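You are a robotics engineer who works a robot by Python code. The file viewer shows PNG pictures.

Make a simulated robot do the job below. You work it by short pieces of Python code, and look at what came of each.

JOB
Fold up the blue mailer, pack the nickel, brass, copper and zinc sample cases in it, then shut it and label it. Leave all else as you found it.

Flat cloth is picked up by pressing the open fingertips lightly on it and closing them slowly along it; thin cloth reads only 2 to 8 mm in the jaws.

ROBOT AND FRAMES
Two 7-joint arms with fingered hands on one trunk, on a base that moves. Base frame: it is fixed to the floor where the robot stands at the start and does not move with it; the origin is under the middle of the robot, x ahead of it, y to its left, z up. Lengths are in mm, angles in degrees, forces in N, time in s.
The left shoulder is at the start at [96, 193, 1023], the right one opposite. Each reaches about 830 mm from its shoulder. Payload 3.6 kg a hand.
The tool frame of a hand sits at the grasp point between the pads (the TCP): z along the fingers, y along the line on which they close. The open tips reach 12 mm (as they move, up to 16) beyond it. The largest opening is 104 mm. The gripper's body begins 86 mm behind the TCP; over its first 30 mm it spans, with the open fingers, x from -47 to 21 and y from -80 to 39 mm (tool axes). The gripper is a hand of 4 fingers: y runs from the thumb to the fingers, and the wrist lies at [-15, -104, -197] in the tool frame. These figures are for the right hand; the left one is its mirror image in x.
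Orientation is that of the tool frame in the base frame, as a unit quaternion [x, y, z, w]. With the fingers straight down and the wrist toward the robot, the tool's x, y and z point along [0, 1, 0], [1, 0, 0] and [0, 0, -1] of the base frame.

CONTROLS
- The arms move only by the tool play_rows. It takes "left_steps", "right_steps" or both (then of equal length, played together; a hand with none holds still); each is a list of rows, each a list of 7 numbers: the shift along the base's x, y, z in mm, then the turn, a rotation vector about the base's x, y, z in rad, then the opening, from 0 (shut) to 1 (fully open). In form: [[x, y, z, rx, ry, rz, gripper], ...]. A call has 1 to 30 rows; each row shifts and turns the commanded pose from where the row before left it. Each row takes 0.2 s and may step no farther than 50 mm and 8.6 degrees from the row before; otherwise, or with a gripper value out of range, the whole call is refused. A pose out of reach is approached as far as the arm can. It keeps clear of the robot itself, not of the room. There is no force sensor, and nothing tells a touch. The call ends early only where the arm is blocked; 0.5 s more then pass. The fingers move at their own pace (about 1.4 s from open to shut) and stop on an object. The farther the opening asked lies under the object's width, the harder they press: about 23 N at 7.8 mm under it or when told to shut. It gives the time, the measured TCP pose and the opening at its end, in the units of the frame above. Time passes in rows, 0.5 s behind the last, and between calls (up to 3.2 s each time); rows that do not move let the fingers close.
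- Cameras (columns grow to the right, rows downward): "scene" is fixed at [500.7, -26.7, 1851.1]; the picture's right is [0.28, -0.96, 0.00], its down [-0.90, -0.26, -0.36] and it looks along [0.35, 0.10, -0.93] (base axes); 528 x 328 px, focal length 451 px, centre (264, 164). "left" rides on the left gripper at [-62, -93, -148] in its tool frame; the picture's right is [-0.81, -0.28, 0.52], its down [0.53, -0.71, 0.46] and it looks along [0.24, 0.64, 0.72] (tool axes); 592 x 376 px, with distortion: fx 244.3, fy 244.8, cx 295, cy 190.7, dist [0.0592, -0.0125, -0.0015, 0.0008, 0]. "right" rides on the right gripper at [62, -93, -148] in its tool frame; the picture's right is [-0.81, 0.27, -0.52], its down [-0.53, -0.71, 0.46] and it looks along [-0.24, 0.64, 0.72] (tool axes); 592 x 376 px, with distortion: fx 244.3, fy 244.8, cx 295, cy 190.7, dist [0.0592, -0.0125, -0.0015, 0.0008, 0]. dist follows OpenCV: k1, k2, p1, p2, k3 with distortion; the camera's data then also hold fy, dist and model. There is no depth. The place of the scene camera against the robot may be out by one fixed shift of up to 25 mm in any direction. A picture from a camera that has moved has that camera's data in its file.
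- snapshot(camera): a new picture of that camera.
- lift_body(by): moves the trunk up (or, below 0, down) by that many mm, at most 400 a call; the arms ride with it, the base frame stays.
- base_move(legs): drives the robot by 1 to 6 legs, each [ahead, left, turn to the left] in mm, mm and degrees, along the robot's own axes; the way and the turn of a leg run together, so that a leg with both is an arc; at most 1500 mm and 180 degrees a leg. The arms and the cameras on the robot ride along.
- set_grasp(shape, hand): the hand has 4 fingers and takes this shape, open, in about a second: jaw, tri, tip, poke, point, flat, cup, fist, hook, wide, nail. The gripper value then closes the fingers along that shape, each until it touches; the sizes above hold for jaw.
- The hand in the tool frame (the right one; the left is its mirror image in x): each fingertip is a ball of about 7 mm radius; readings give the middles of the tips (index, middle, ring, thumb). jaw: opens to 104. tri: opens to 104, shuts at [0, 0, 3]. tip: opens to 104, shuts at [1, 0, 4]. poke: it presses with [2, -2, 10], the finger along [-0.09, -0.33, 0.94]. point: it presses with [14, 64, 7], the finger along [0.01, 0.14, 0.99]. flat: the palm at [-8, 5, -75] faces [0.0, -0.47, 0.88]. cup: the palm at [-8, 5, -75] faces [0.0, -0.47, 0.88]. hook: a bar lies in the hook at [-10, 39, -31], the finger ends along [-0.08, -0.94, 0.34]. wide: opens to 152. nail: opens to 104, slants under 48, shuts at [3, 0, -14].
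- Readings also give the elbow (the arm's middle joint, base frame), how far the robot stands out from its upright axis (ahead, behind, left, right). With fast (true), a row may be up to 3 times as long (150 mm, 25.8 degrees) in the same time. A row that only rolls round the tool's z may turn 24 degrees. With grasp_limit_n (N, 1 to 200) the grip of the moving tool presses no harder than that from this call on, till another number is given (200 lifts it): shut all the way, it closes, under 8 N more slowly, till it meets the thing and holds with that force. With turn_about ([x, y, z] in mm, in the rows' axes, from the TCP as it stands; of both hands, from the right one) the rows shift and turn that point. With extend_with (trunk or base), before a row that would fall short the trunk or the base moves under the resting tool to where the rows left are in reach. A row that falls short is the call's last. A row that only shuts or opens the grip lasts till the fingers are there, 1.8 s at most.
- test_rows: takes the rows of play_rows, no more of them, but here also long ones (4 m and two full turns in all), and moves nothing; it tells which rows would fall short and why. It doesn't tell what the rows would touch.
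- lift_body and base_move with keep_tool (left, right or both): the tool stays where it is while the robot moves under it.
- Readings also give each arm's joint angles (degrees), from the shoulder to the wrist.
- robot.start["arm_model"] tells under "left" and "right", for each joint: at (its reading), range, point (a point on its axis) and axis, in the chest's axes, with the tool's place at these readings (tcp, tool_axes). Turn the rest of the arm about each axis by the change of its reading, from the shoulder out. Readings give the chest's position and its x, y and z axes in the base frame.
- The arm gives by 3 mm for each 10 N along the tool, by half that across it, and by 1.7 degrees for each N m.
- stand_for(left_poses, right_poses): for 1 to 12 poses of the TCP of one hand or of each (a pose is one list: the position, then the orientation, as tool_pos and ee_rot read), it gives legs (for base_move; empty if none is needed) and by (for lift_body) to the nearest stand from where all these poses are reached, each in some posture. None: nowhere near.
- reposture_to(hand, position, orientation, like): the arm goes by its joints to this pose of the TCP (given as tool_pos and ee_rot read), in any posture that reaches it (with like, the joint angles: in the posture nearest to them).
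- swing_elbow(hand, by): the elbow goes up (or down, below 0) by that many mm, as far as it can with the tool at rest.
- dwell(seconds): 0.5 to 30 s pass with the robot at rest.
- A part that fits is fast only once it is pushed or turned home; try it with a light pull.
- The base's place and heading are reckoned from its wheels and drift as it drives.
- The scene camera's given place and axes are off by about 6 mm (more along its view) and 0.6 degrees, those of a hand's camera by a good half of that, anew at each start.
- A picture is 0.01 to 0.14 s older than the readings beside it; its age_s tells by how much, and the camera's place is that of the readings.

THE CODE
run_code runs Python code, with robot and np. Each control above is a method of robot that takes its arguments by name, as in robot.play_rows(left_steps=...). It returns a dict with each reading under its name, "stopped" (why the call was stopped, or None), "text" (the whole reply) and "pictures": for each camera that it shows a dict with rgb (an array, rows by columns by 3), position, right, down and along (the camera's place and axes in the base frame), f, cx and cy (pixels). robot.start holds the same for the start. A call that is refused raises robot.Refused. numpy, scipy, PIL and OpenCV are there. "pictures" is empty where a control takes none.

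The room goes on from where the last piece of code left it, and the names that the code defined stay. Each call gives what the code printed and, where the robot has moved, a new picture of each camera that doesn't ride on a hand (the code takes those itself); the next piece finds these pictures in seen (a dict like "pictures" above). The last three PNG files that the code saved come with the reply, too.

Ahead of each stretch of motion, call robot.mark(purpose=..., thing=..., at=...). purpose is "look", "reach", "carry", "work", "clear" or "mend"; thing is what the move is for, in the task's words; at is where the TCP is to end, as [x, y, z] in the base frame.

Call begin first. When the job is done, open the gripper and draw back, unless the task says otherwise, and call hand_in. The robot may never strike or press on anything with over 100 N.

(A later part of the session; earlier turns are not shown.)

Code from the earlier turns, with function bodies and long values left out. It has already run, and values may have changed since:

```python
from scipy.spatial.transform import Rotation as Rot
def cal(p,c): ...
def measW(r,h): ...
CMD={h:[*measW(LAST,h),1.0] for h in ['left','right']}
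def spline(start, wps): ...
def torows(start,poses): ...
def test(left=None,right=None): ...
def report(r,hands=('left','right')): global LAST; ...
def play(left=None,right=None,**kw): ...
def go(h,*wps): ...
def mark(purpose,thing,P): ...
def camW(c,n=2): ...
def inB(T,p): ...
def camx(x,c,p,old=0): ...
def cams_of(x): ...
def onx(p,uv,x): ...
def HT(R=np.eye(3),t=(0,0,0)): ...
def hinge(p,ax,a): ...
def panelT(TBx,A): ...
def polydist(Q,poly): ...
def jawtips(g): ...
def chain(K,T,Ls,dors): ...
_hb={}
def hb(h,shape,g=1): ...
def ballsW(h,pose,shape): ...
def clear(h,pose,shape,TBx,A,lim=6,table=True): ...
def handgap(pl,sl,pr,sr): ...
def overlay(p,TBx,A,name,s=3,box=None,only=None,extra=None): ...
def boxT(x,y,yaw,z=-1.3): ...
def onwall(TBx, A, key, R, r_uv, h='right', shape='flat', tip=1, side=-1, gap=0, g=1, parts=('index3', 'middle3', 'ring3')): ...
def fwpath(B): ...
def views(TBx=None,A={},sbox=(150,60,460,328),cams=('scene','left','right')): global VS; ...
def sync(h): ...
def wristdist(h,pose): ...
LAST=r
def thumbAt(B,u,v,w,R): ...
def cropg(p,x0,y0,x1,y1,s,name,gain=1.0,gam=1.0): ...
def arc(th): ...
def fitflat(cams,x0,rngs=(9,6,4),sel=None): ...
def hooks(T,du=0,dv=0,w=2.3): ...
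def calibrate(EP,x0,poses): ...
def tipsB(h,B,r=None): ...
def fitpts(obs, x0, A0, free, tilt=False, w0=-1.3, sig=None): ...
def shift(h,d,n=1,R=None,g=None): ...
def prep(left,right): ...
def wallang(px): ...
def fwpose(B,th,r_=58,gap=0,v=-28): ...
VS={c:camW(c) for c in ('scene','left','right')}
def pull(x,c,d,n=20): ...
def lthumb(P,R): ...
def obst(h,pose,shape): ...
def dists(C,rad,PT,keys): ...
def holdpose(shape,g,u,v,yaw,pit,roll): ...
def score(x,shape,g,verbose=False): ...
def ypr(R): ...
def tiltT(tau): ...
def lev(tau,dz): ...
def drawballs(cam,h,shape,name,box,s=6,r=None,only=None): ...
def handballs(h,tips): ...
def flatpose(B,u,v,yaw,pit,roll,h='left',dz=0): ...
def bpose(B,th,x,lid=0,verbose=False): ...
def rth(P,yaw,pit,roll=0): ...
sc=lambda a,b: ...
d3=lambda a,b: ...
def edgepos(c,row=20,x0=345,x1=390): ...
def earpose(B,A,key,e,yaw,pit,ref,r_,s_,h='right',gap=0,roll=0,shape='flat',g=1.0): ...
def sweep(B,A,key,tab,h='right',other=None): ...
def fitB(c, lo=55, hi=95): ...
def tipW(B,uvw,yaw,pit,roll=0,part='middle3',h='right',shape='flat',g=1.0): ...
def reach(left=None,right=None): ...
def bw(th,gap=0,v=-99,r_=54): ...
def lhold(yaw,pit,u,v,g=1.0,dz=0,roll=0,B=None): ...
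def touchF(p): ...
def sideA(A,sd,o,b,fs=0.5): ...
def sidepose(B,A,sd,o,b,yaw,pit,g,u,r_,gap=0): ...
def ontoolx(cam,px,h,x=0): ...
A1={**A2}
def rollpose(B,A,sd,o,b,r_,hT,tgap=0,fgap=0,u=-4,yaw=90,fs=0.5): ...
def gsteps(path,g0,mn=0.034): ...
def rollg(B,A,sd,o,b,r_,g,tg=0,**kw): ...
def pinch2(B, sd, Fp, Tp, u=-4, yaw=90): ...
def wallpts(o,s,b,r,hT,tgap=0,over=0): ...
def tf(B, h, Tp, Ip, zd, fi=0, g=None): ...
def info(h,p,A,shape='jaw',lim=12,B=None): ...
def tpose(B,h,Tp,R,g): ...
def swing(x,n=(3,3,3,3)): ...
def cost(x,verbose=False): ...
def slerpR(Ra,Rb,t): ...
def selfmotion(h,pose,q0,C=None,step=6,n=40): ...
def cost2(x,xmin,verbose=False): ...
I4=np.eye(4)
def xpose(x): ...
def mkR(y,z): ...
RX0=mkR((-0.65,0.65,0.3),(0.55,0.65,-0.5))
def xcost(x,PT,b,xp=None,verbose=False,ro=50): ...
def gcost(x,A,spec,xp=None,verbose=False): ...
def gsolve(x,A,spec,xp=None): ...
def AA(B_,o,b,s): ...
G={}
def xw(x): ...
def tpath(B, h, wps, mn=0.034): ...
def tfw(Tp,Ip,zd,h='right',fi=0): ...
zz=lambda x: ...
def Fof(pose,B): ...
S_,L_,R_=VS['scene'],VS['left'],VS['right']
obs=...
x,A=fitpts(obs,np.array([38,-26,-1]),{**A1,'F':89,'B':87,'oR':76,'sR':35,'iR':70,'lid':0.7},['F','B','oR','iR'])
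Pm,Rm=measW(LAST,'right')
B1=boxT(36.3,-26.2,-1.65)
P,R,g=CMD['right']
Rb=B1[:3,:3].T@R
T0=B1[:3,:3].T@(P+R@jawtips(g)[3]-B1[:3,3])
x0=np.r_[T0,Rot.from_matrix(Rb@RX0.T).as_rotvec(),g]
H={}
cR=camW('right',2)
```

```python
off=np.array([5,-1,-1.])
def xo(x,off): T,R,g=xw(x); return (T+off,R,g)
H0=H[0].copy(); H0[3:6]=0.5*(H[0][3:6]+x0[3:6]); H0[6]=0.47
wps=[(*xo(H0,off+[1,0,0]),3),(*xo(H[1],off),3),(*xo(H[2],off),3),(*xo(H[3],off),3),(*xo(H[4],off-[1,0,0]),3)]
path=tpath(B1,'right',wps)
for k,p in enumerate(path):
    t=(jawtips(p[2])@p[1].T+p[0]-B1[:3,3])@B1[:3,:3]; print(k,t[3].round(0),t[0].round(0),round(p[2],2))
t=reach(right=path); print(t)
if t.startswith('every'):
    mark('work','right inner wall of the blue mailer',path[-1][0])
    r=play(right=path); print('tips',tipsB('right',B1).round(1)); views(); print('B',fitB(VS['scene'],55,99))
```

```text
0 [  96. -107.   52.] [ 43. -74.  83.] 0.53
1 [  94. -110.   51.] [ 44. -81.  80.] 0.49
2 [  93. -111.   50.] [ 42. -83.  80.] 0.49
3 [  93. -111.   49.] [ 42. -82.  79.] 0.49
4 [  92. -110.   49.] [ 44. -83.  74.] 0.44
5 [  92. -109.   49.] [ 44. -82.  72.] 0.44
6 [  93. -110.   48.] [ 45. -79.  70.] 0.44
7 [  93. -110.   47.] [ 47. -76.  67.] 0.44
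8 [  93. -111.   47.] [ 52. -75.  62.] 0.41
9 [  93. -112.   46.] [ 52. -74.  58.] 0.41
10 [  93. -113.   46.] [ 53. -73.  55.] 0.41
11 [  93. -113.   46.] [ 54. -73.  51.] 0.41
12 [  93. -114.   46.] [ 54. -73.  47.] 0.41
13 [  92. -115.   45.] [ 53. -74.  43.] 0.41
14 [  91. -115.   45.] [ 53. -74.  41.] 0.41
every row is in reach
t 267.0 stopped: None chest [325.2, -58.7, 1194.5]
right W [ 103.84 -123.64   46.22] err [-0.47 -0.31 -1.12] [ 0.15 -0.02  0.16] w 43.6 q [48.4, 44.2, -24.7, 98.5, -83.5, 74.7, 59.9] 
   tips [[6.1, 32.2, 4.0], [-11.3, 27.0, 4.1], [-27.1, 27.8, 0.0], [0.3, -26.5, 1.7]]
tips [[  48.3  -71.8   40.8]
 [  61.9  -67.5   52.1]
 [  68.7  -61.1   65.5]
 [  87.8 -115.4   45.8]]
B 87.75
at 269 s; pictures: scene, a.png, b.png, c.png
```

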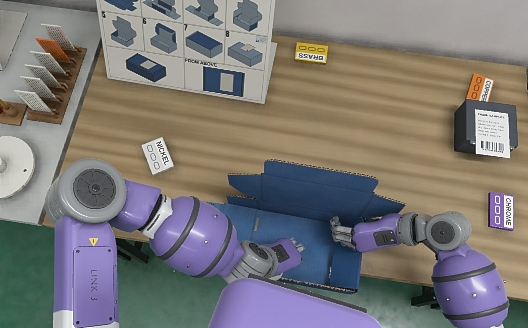

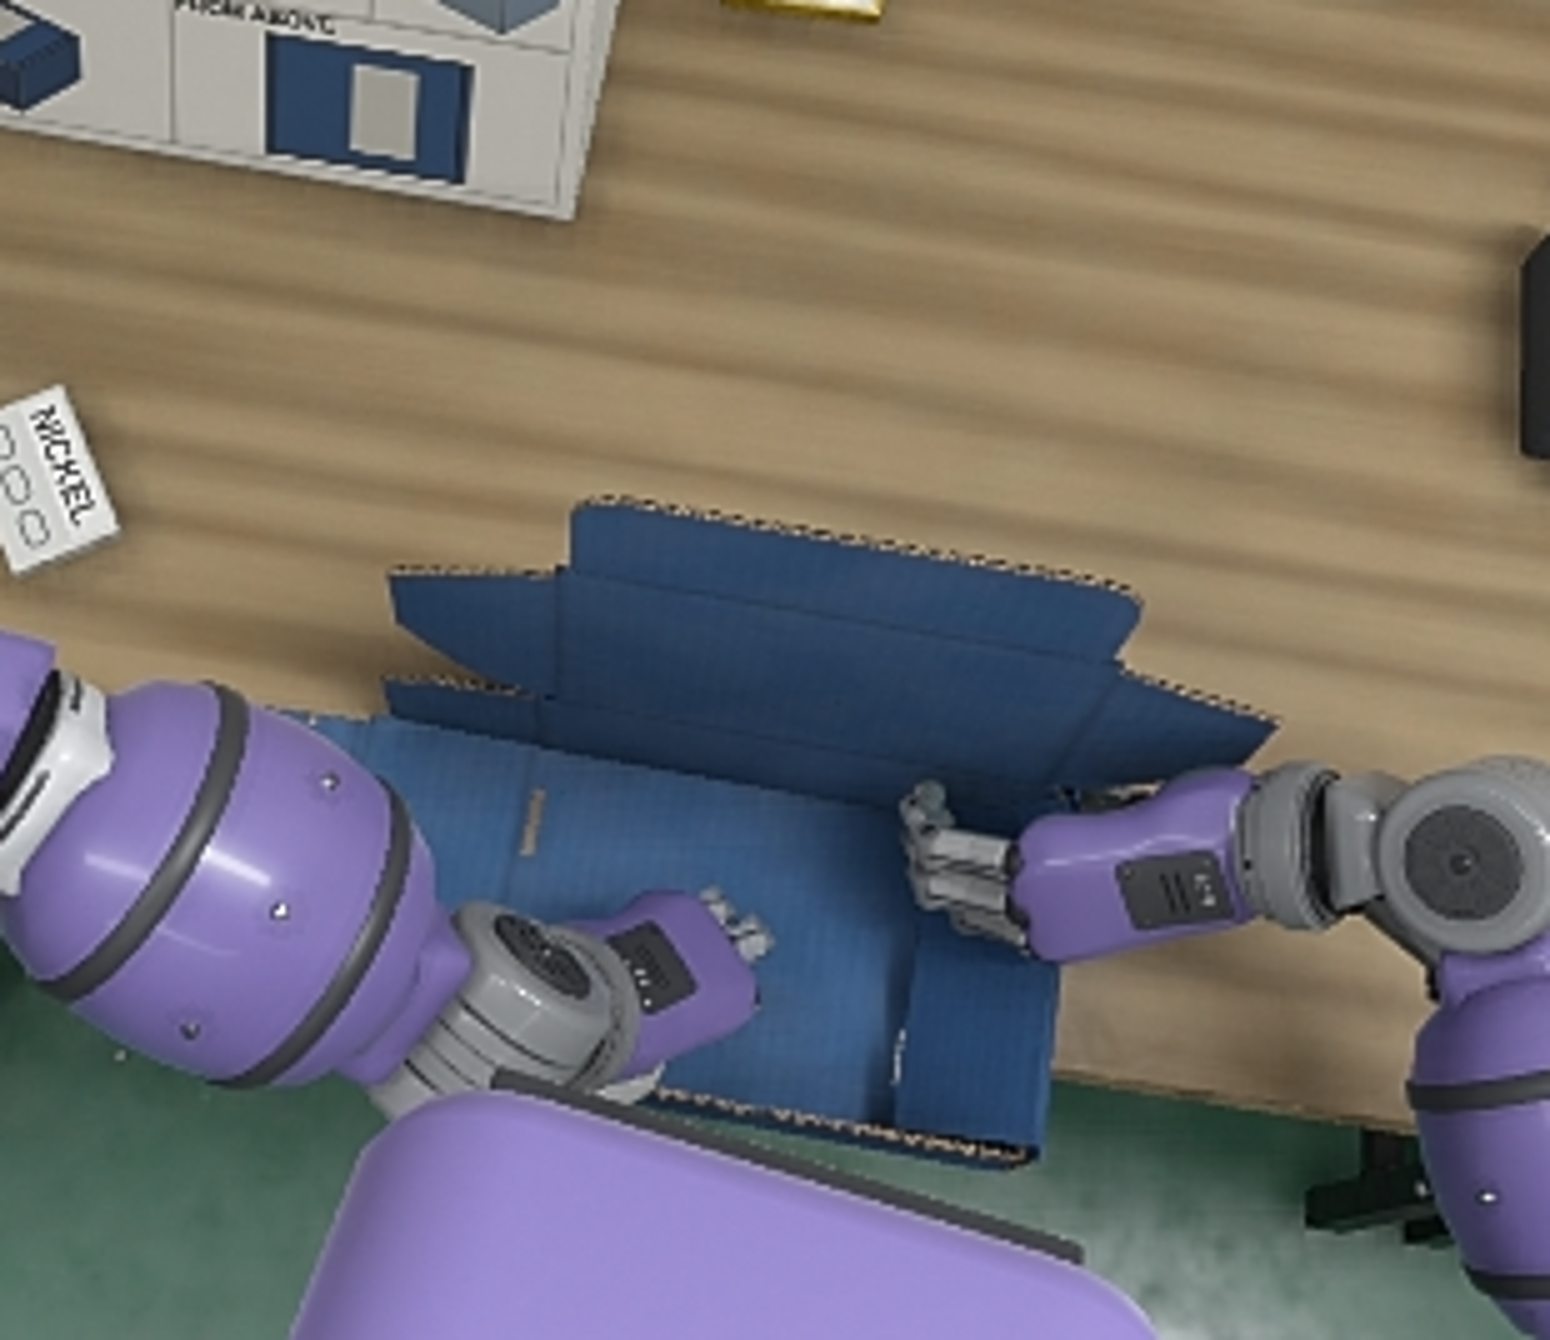

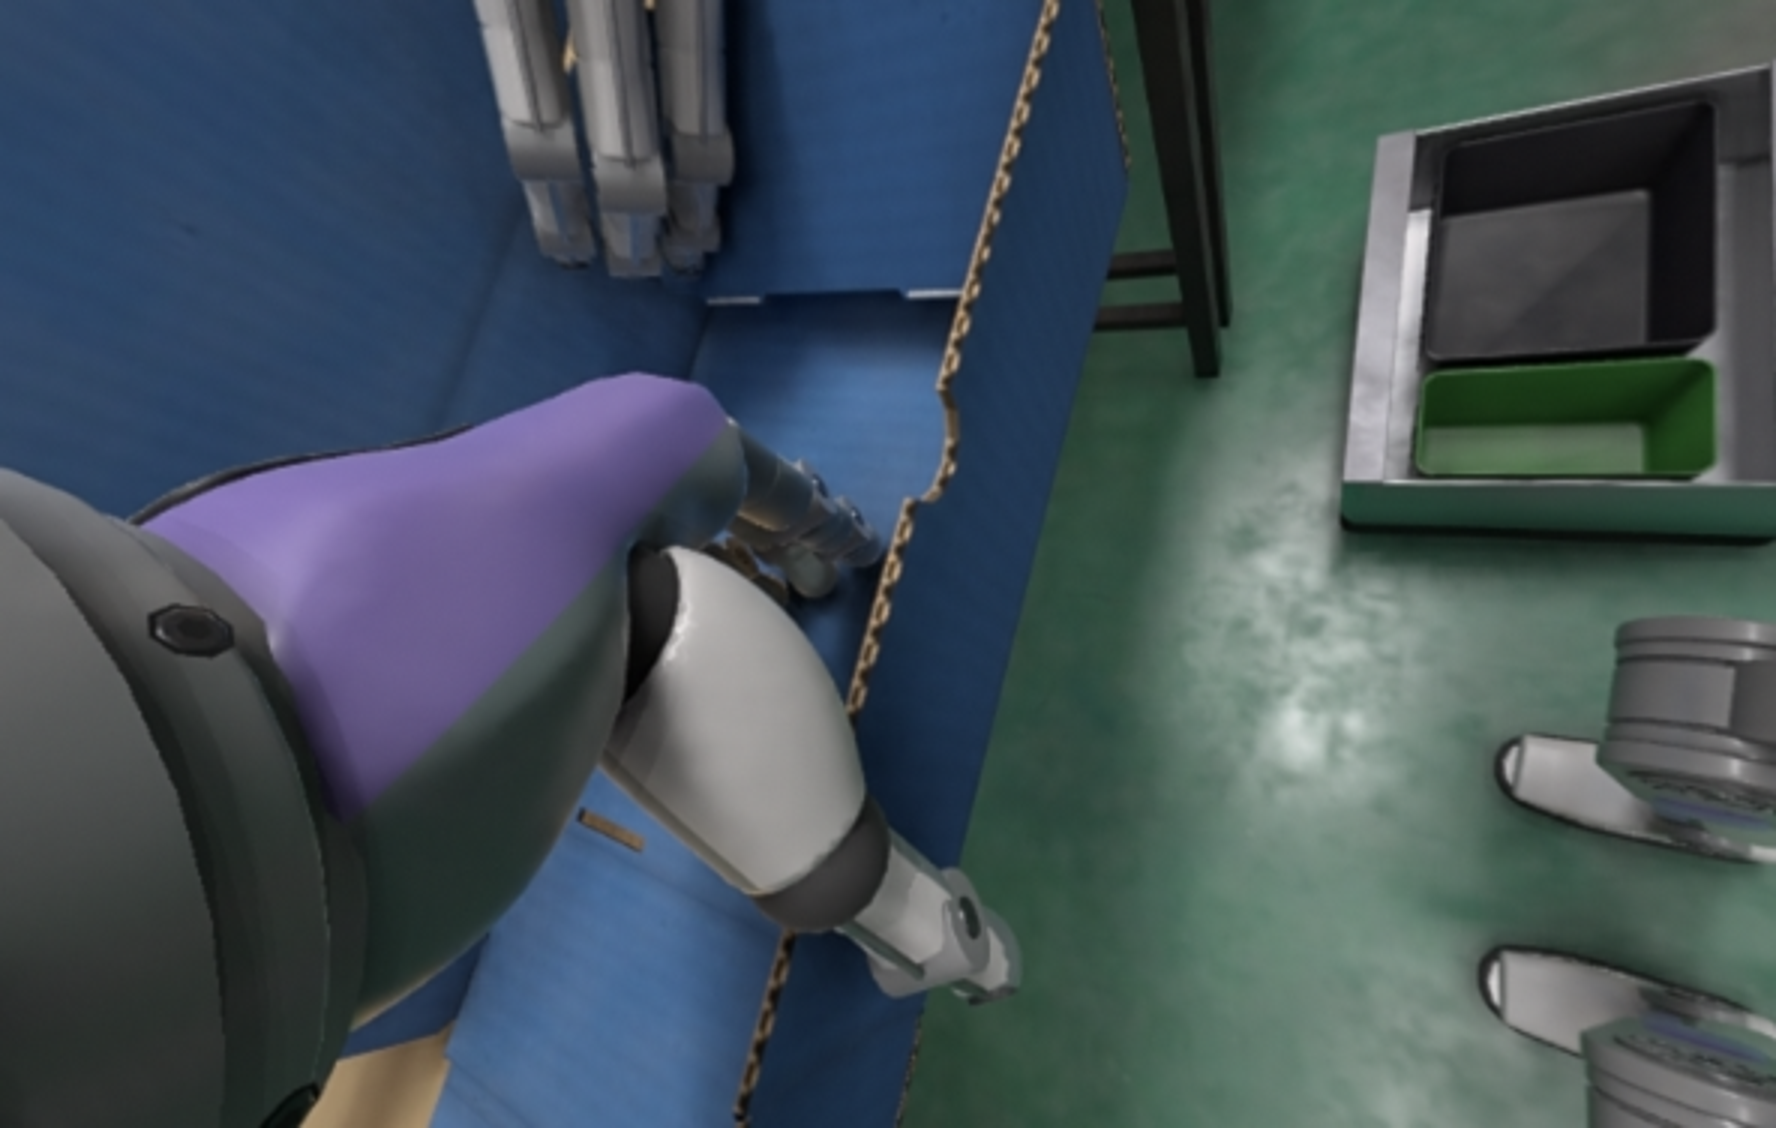

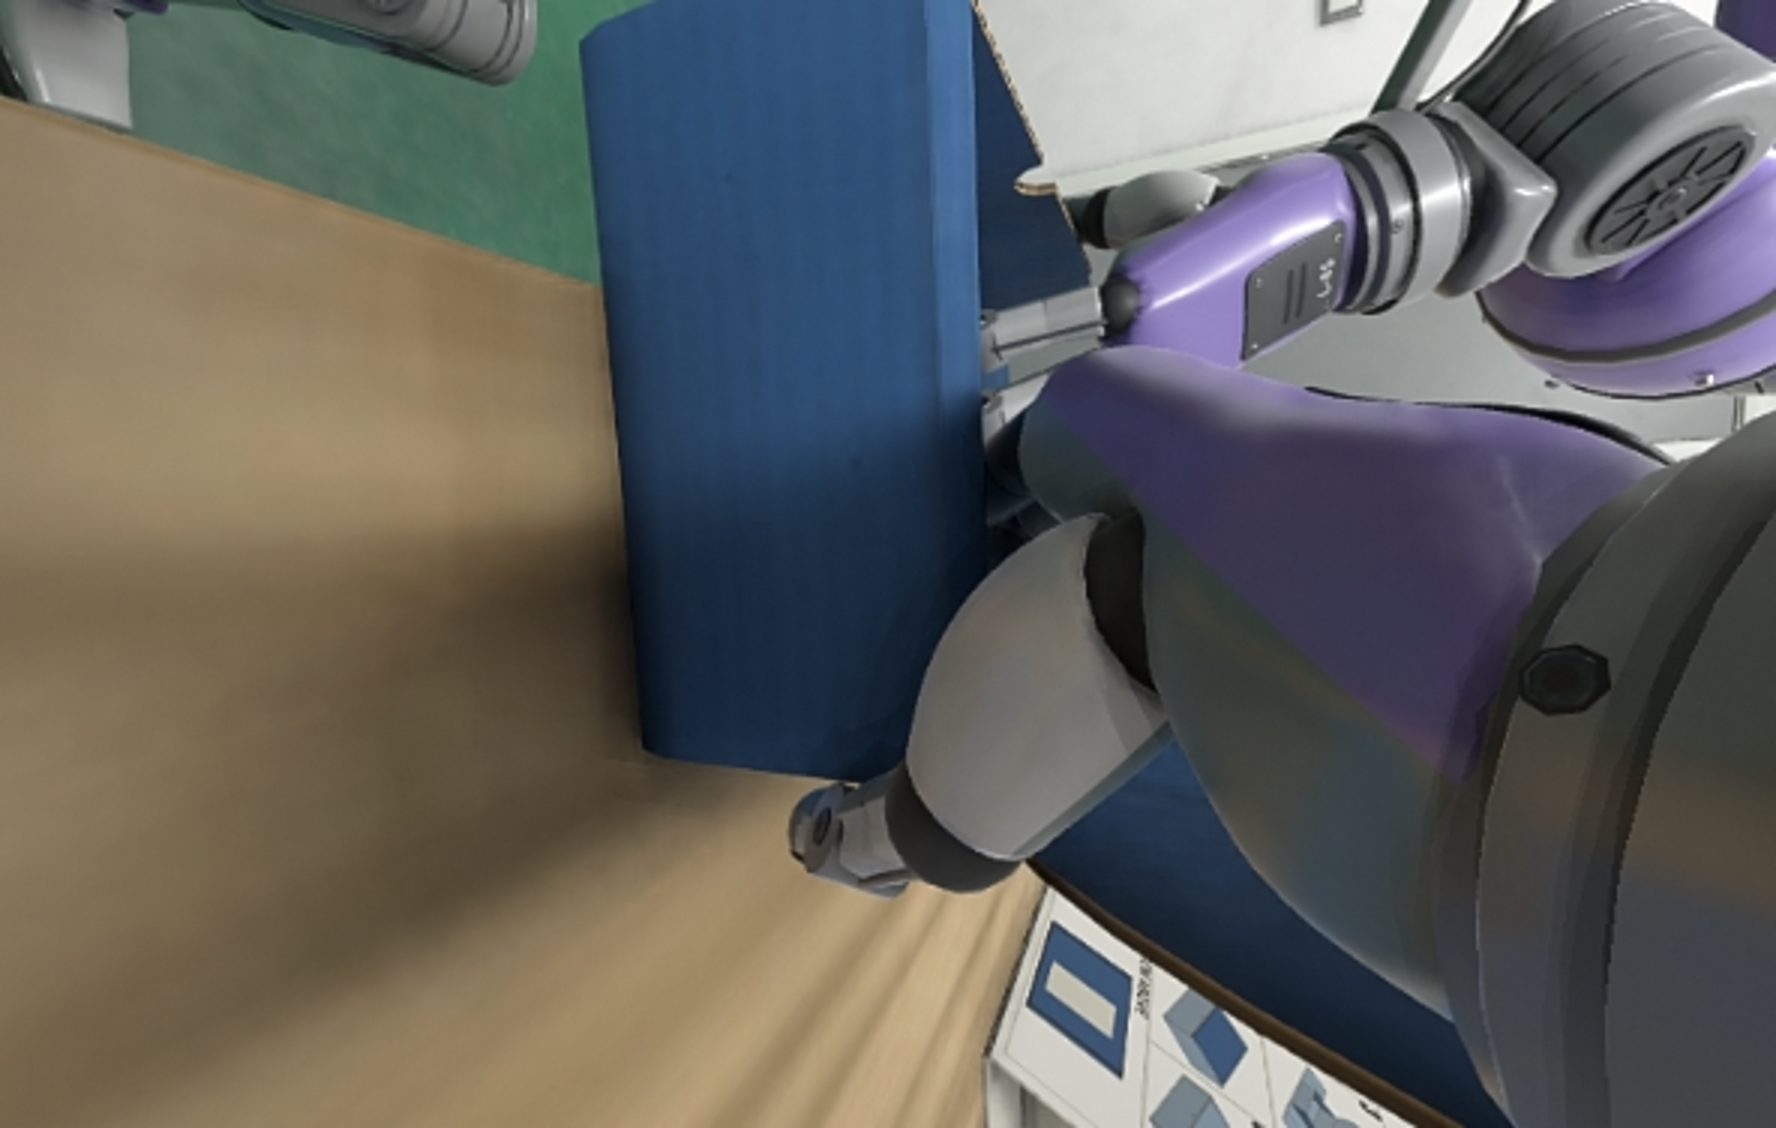

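```python
def gcost(x,A,spec,xp=None,verbose=False):
    PT=spec.setdefault('_PT',panelT(I4,A)); P,R,g,C,rad,nm=xpose(x); nm=nm.astype(str); th=np.isin(nm,['th2','th3']); tip=np.isin(nm,['index3','middle3','ring3'])
    rad=rad-np.where(nm=='thball',3,np.where(np.isin(nm,['th1','th2']),2,np.where(nm=='th3',1.2,0)))
    d=dists(C,rad,PT,('B','lid','dR','oR','sR','iR','F','base')); c=0
    if 'T' in spec: c+=np.sum(np.array(spec.get('Tw',[1,1,.1]))*(x[:3]-spec['T'])**2)
    if 'dB' in spec: c+=(d['B'][th].min()-spec['dB'])**2*2
    do=spec.get('dO',0); c+=max(do-d['oR'][th].min(),0)**2*2+max(d['oR'][th].min()-do,0)**2*spec.get('wO',0.3)
    it=C[nm=='index3'][-1]; q=(it-PT['iR'][:3,3])@PT['iR'][:3,:3]; r_=-q[1]-203; fo=spec.get('fo',0)
    c+=(d['iR'][tip].min()+fo)**2*2+max(q[2]+4,0)**2*5+(r_-spec.get('r',48))**2*0.05+max(r_-63,0)**2+(q[0]-spec.get('u',48))**2*spec.get('wu',0.01)
    for k,v in d.items():
        want=np.full(len(v),spec.get('m',2.5))
        if k=='B': want[th]=spec.get('mB',-1)
        if k=='dR': want[:]=spec.get('mD',1)
        if k=='oR': want[th]=-20
        if k=='sR': want[th]=0
        if k=='iR': want[tip]=-20; want[np.isin(nm,['index2','middle2','ring2'])]=0.5-fo; want[th]=-20; want[nm=='index1']=0
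        c+=(np.maximum(want-v,0)**2).sum()*0.5
    if 'yaw' in spec: e=ypr(R); c+=(e[0]-spec['yaw'])**2*0.05
    if xp is not None: c+=np.degrees(np.linalg.norm(x[3:6]-xp[3:6]))**2*spec.get('wR',0.02)
    w=P+R@np.array([-15,-104,-197.])
    if verbose: print('c',round(c,1),'T',x[:3].round(1),'I',it.round(1),'r',round(r_),'g',round(g,2),ypr(R),'wr',w.round(0),{k:(round(float(v.min()),1),str(nm[np.argmin(v)])) for k,v in d.items() if v.min()<6})
    return c
A1.update(B=88,F=87.6)
K={}; xp=H[4]
for b,s in ((154,70),(164,76),(172,75),(180,80)):
    K[b]=gsolve(xp,AA(88.5,88,b,s),dict(T=(86,-117,42),Tw=[.2,.5,.02],dB=0,dO=-0.5,r=56,u=54,fo=0),xp); xp=K[b]
S_,L_,R_=VS['scene'],VS['left'],VS['right']
obs=[(S_,'base',(57,111,1.5),sc(538,790)),(S_,'base',(25,111,1.5),sc(527,855)),(S_,'lid',(305.5,108.5,0),sc(558,566)),(S_,'lid',(305.5,-108.5,0),sc(1120,661)),(S_,'lid',(274.5,176,0),sc(389,572)),(S_,'lid',(274.5,-176,0),sc(1280,721)),(S_,'F',(-154.7,-116.5,0),sc(1022,1154)),(S_,'oR',(-78.5,-196.5,0),sc(1042,1157)),
 (R_,'oR',(-78.5,-119,-1.5),d3(581,42)),(R_,'oR',(78.5,-119,-1.5),d3(644,748)),(R_,'F',(-154.7,-11,0),d3(1041,164)),(L_,'iR',(-25,-279,-1.5),d3(898,290)),(L_,'iR',(25,-279,-1.5),d3(768,295)),(L_,'F',(-154.7,-11,0),d3(944,388)),(L_,'F',(-154.7,11,0),d3(909,502))]
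x,A=fitpts(obs,np.array([36.5,-26,-1.6]),{**A1,'oR':85,'sR':65,'iR':78,'lid':0.7},['F','B','oR','iR'])
```

```text
c 1.4 T [  86.7 -117.3   43.9] I [ 51.8 -82.2  35.2] r 55 g 0.34 [133.5  -6.  -36.7] wr [  44. -236.  220.] {'B': (-0.2, 'th3'), 'dR': (0.9, 'wrist'), 'oR': (-0.5, 'th3'), 'sR': (2.1, 'index1'), 'iR': (0.1, 'index3')}
c 5.6 T [  86.6 -118.3   43.7] I [ 53.6 -89.2  26.8] r 58 g 0.31 [142.  -18.7 -29.8] wr [  37. -200.  239.] {'B': (-0.1, 'th3'), 'dR': (0.6, 'th1'), 'oR': (-0.8, 'th3'), 'sR': (1.6, 'index1'), 'iR': (0.3, 'index3')}
c 12.1 T [  85.7 -120.    40.6] I [ 54.5 -96.   20. ] r 62 g 0.28 [145.7 -25.2 -23.1] wr [  35. -172.  246.] {'B': (-0.1, 'th3'), 'dR': (-0.4, 'th1'), 'oR': (-1.3, 'th3'), 'sR': (1.3, 'index1'), 'iR': (0.3, 'index1')}
c 25.4 T [  84.6 -122.    42.3] I [  55.8 -104.2   18.7] r 60 g 0.25 [149.8 -32.6 -17.2] wr [  27. -145.  251.] {'B': (0.2, 'th3'), 'dR': (-0.6, 'th1'), 'oR': (-2.2, 'th3'), 'sR': (0.2, 'th2'), 'iR': (-0.3, 'index1')}
pose [35.96, -24.84, -1.29] {'F': 88.7, 'B': 87.5, 'oR': 84.0, 'iR': 79.6} res [-0.1, -1.0, -0.4, -0.7, -2.0, 0.1, -0.2, 0.4, -1.7, -1.0, -0.7, -0.4, -0.6, 0.1, 0.6, 0.0, -1.1, -2.3, -0.6, 3.8, 0.7, 0.1, -0.0, 0.0, 0.2, 0.3, -0.8, 1.3, 0.9, -0.3]
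at 269 s; pictures: none, as the robot has not moved
```

```python
def jawtips(g):
    o=np.array([[5.8,58,3.6],[-10.8,58.9,4.1],[-27.8,59.6,-0.5],[-0.5,-59,2.3]]); s_=np.array([[6,7,4],[-11,7,4],[-27,8,0],[0,-8,3.]])
    t=s_+(o-s_)*g; t[3,1]+=1.5*np.sin(np.pi*g); return t
_hb.clear()
B1=boxT(36.0,-25.3,-1.45)
P,R,g=CMD['right']; Rb=B1[:3,:3].T@R; T0=B1[:3,:3].T@(P+R@jawtips(g)[3]-B1[:3,3]); x0=np.r_[T0,Rot.from_matrix(Rb@RX0.T).as_rotvec(),g]
gcost(x0,AA(88,84,145,65),{},None,True)
xp=x0
for b,s,o in ((155,70,86),(165,76,88),(174,75,88)):
    K[b]=gsolve(K.get(b,K.get(b-1,K[172])),AA(88.5,o,b,s),dict(T=(86,-117.5,43),Tw=[.2,.5,.02],dB=-0.5,dO=-1,r=57,u=54,fo=3),xp); xp=K[b]
path=tpath(B1,'right',[(*xw(K[155]),4),(*xw(K[165]),4),(*xw(K[174]),4)])
print([round(p[2],2) for p in path],handgap(CMD['left'],'jaw',path[-1],'jaw'))
print(reach(right=path))
```

```text
c 7.4 T [  89.4 -116.2   46.5] I [ 51.8 -76.   42.1] r 59 g 0.41 [128.6   0.6 -40.7] wr [  46. -252.  207.] {'B': (1.9, 'th3'), 'dR': (4.8, 'palm'), 'oR': (0.9, 'th3'), 'iR': (0.7, 'index3')}
c 2.8 T [  86.1 -117.9   44. ] I [ 52.7 -85.4  32. ] r 58 g 0.33 [137.1 -11.3 -35.2] wr [  40. -225.  225.] {'B': (-0.7, 'th3'), 'dR': (0.9, 'wrist'), 'oR': (-0.8, 'th3'), 'sR': (2.0, 'index1'), 'iR': (-2.9, 'index3')}
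c 6.8 T [  85.6 -119.    42.6] I [ 54.  -92.4  23.8] r 60 g 0.31 [143.6 -22.2 -26.8] wr [  36. -187.  242.] {'B': (-0.8, 'th3'), 'dR': (-0.0, 'th1'), 'oR': (-1.2, 'th3'), 'sR': (1.4, 'index1'), 'iR': (-2.6, 'index3')}
c 16.3 T [  84.9 -120.8   43.8] I [  55.9 -100.9   18.8] r 62 g 0.28 [149.5 -33.4 -19.5] wr [  21. -149.  249.] {'B': (-0.4, 'th3'), 'dR': (-0.7, 'th1'), 'oR': (-2.1, 'th3'), 'sR': (1.1, 'th2'), 'iR': (-2.5, 'index3')}
[0.41, 0.37, 0.37, 0.33, 0.33, 0.33, 0.33, 0.33, 0.33, 0.29, 0.29, 0.29] (51.8, 'middle1', 'ring1')
every row is in reach
at 272 s; pictures: scene
```

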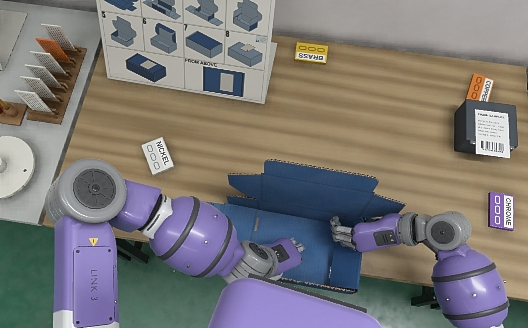

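```python
mark('work','right inner wall of the blue mailer',path[-1][0])
r=play(right=path); print('tips',tipsB('right',B1).round(1)); views(); print('B',fitB(VS['scene'],55,99))
```

```text
t 275.0 stopped: None chest [325.3, -58.9, 1194.5]
right W [ 103.06 -135.14   33.02] err [ 0.42 -0.04 -0.34] [0.5  0.08 0.07] w 30.8 q [59.9, 43.6, -42.3, 111.7, -117.4, 85.0, 79.0] 
   tips [[5.2, 21.1, 2.9], [-10.5, 21.4, 2.4], [-27.0, 23.5, -0.1], [2.6, -21.3, 2.5]]
tips [[  55.9 -100.1   19.5]
 [  62.9  -87.1   25. ]
 [  67.9  -72.5   31.5]
 [  83.5 -122.8   42.4]]
B 86.5
at 275 s; pictures: scene, a.png, b.png, c.png
```

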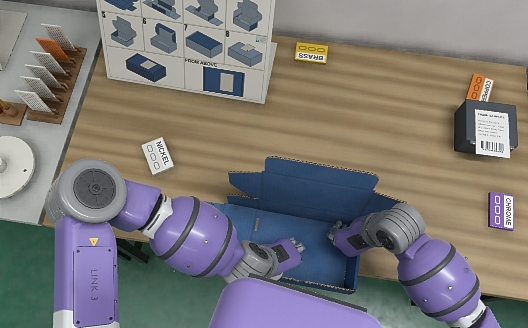

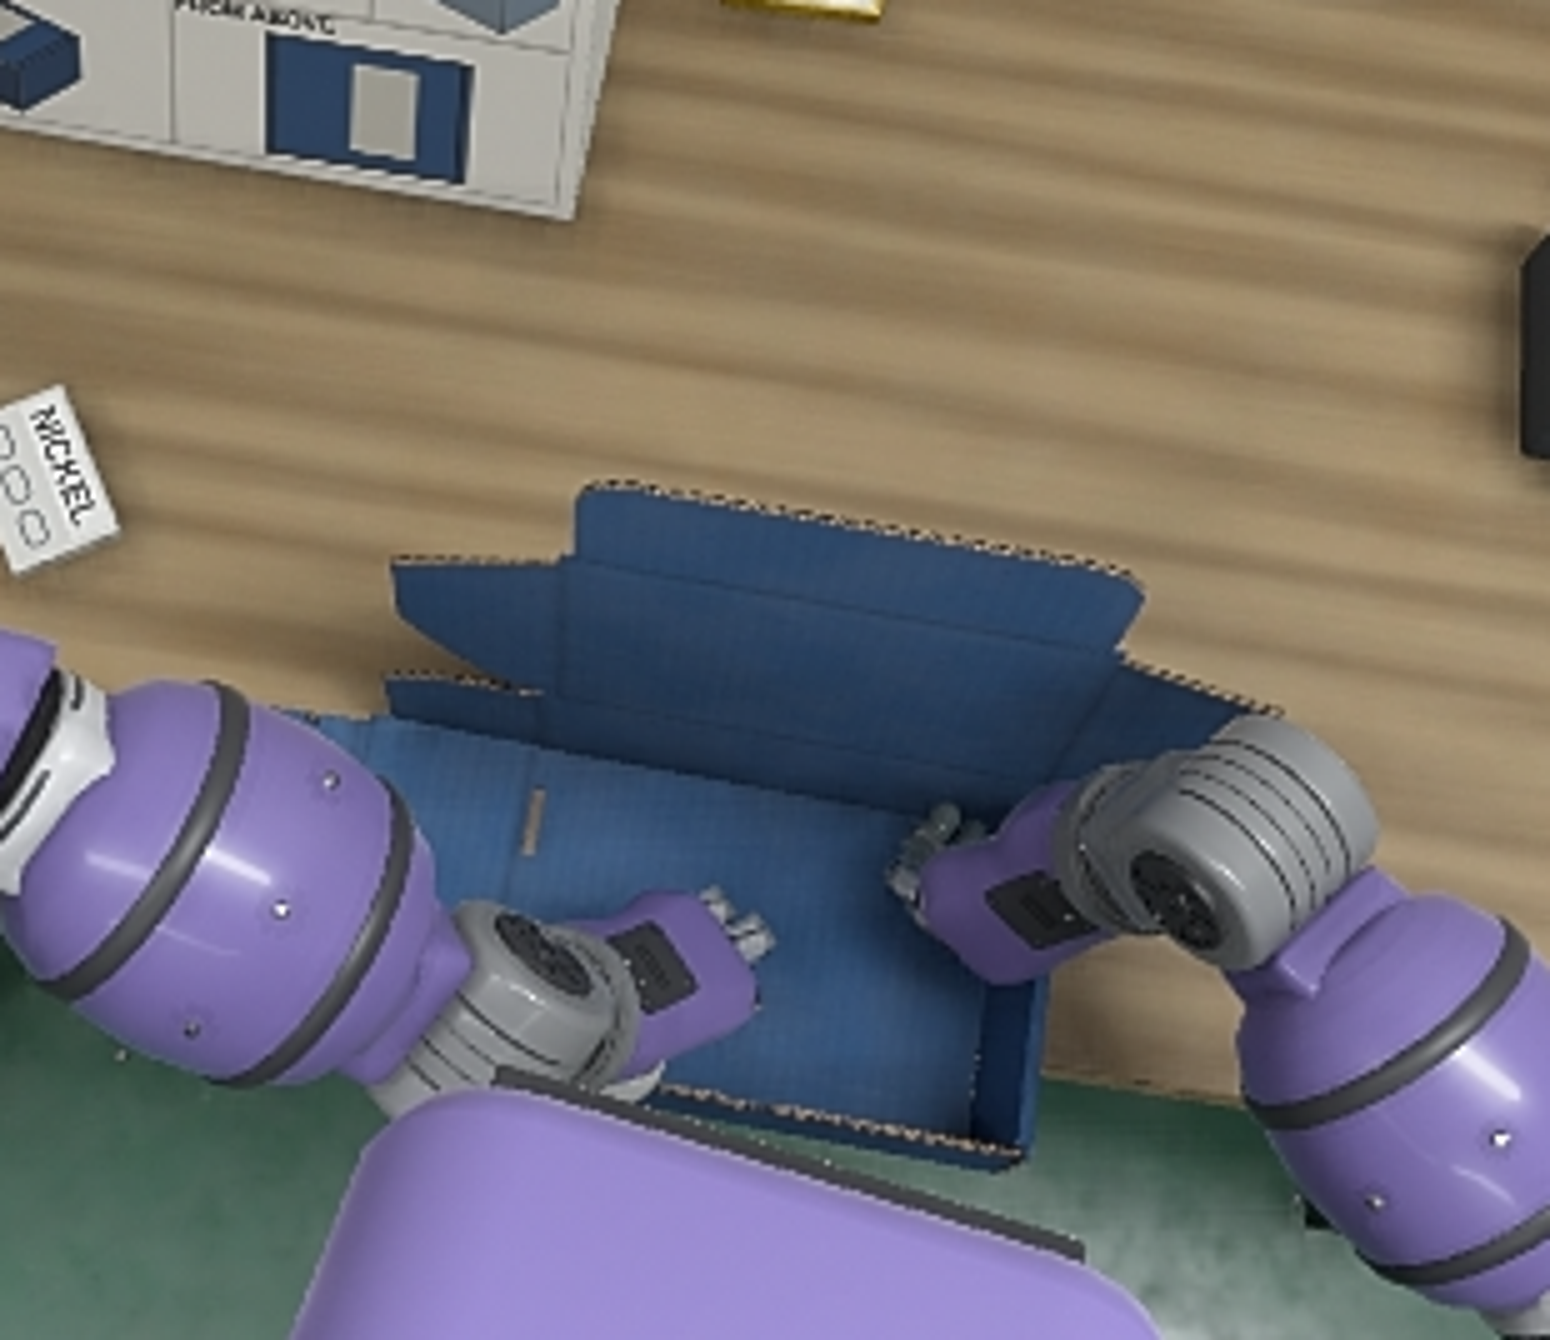

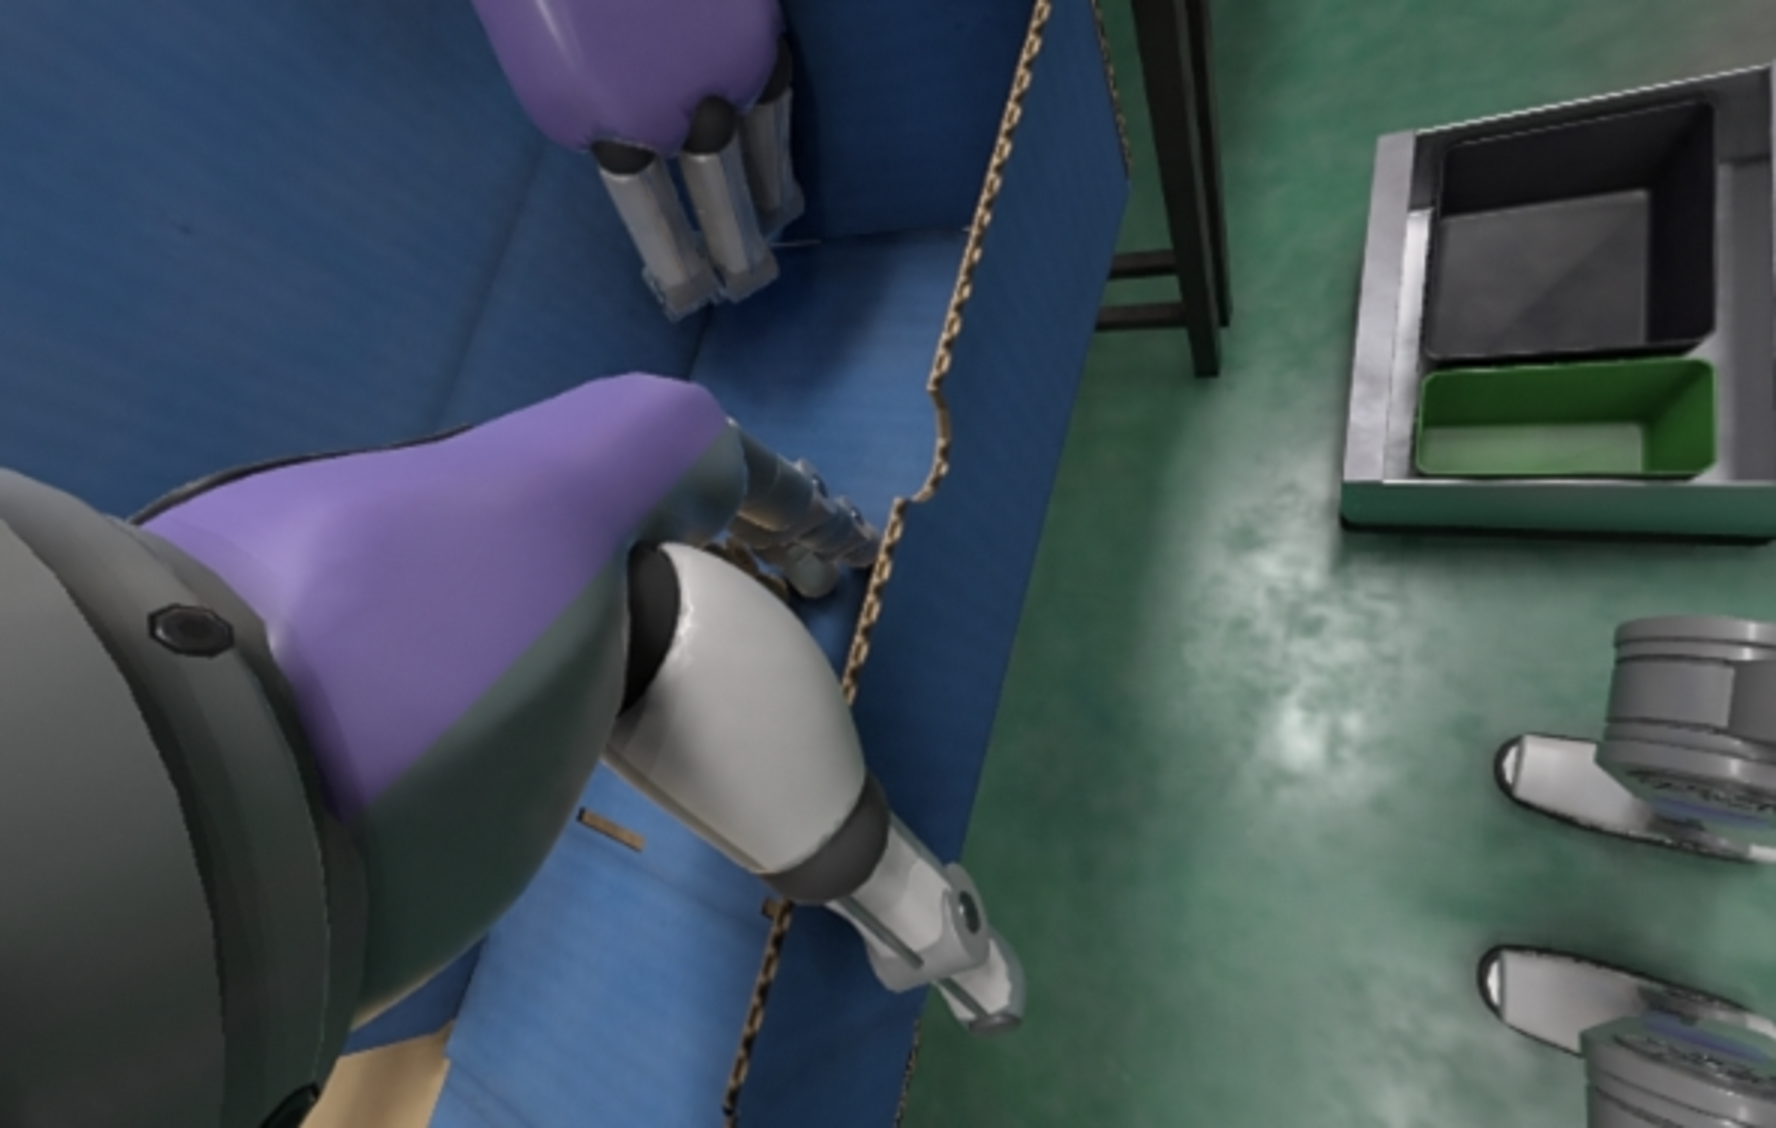

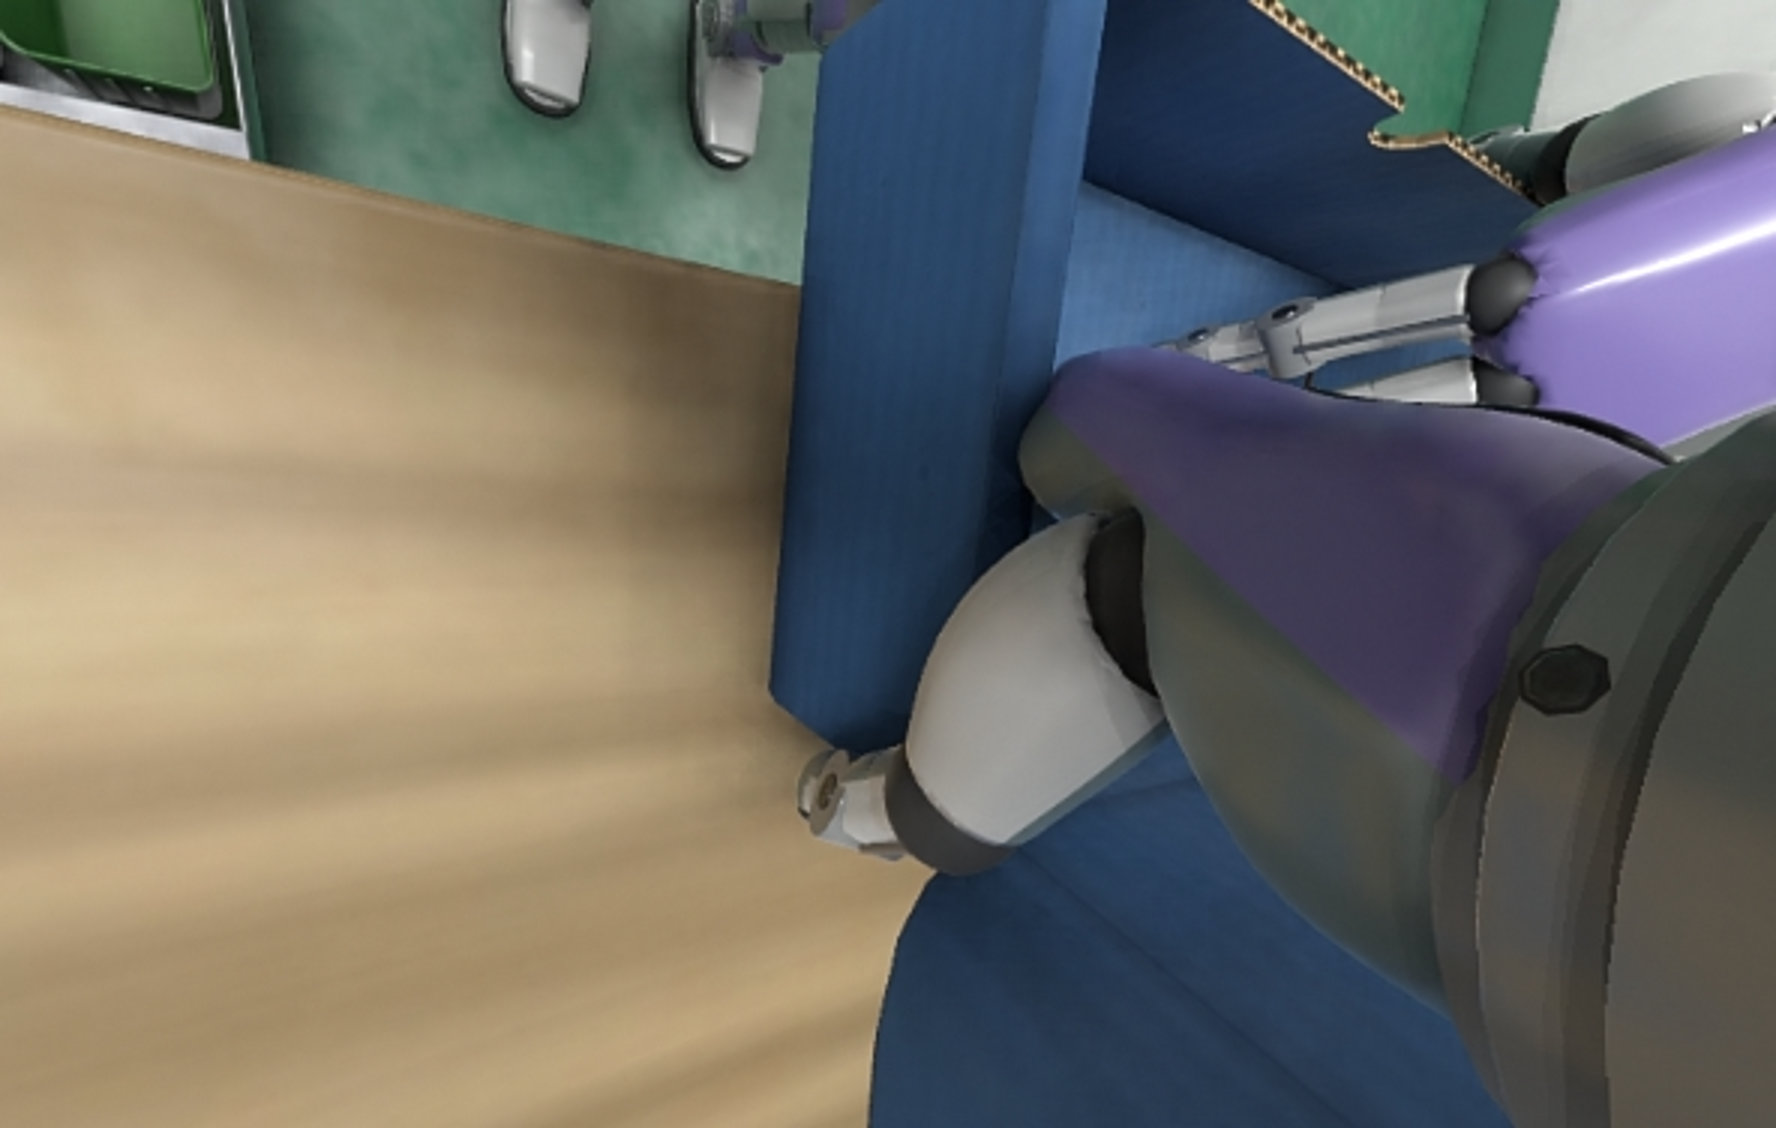

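```python
cL=camW('left',3); cS=camW('scene',2)
cropg(cL,235,55,345,105,14,'a.png',gain=1.6,gam=0.7)
sl=[np.array([inB(B1,[u,v,1.5]) for u,v in ((a,-108.8),(b,-108.8),(b,-113.2),(a,-113.2))]) for a,b in ((25,57),(-25,-57))]
overlay({**cL,'rgb':(np.clip((cL['rgb']/255.)**0.7*1.6,0,1)*255).astype(np.uint8)},None,{},'b.png',s=14,box=(235,55,345,105),extra=sl)
cropg(cS,320,235,375,300,16,'c.png',gain=1.5,gam=0.8)
print(r['text'][:1500])
```

```text
clock: 275.0
left_tool_pos: [623.8, -15.7, 828.1]
left_ee_rot: [0.901, 0.417, -0.043, -0.108]
left_gripper_width: 103.4
left_shape: jaw
left_fingertips: [[-6.5, 57.3, 3.2], [11.4, 59.3, 4.0], [26.7, 59.7, -0.1], [0.5, -58.2, 2.1]]
left_joint angles: [124.5, 21.6, -128.7, 125.9, 45.7, -47.9, 75.0]
left_elbow: [597.0, 269.5, 1208.6]
right_tool_pos: [772.3, -157.8, 835.8]
right_ee_rot: [-0.472, 0.819, -0.145, 0.291]
right_gripper_width: 30.8
right_shape: jaw
right_fingertips: [[5.2, 21.1, 2.9], [-10.5, 21.4, 2.4], [-27.0, 23.5, -0.1], [2.6, -21.3, 2.5]]
right_joint angles: [59.9, 43.6, -42.3, 111.7, -117.4, 85.0, 79.0]
right_elbow: [548.1, -422.3, 995.5]
right joints allow a turn about the tool's z of: [120.0, -180.0]
trunk travel left (down, up): [-418.0, 119.0]
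robot x, y, heading: [277.6, -64.1, 7.9]
stands out: [503.0, 260.0, 358.0, 471.0]
chest position: [325.3, -58.9, 1194.5]
chest axes: [[0.8843, 0.1279, -0.4491], [-0.1433, 0.9897, -0.0002], [0.4444, 0.0645, 0.8935]]
at 275 s; pictures: a.png, b.png, c.png
```

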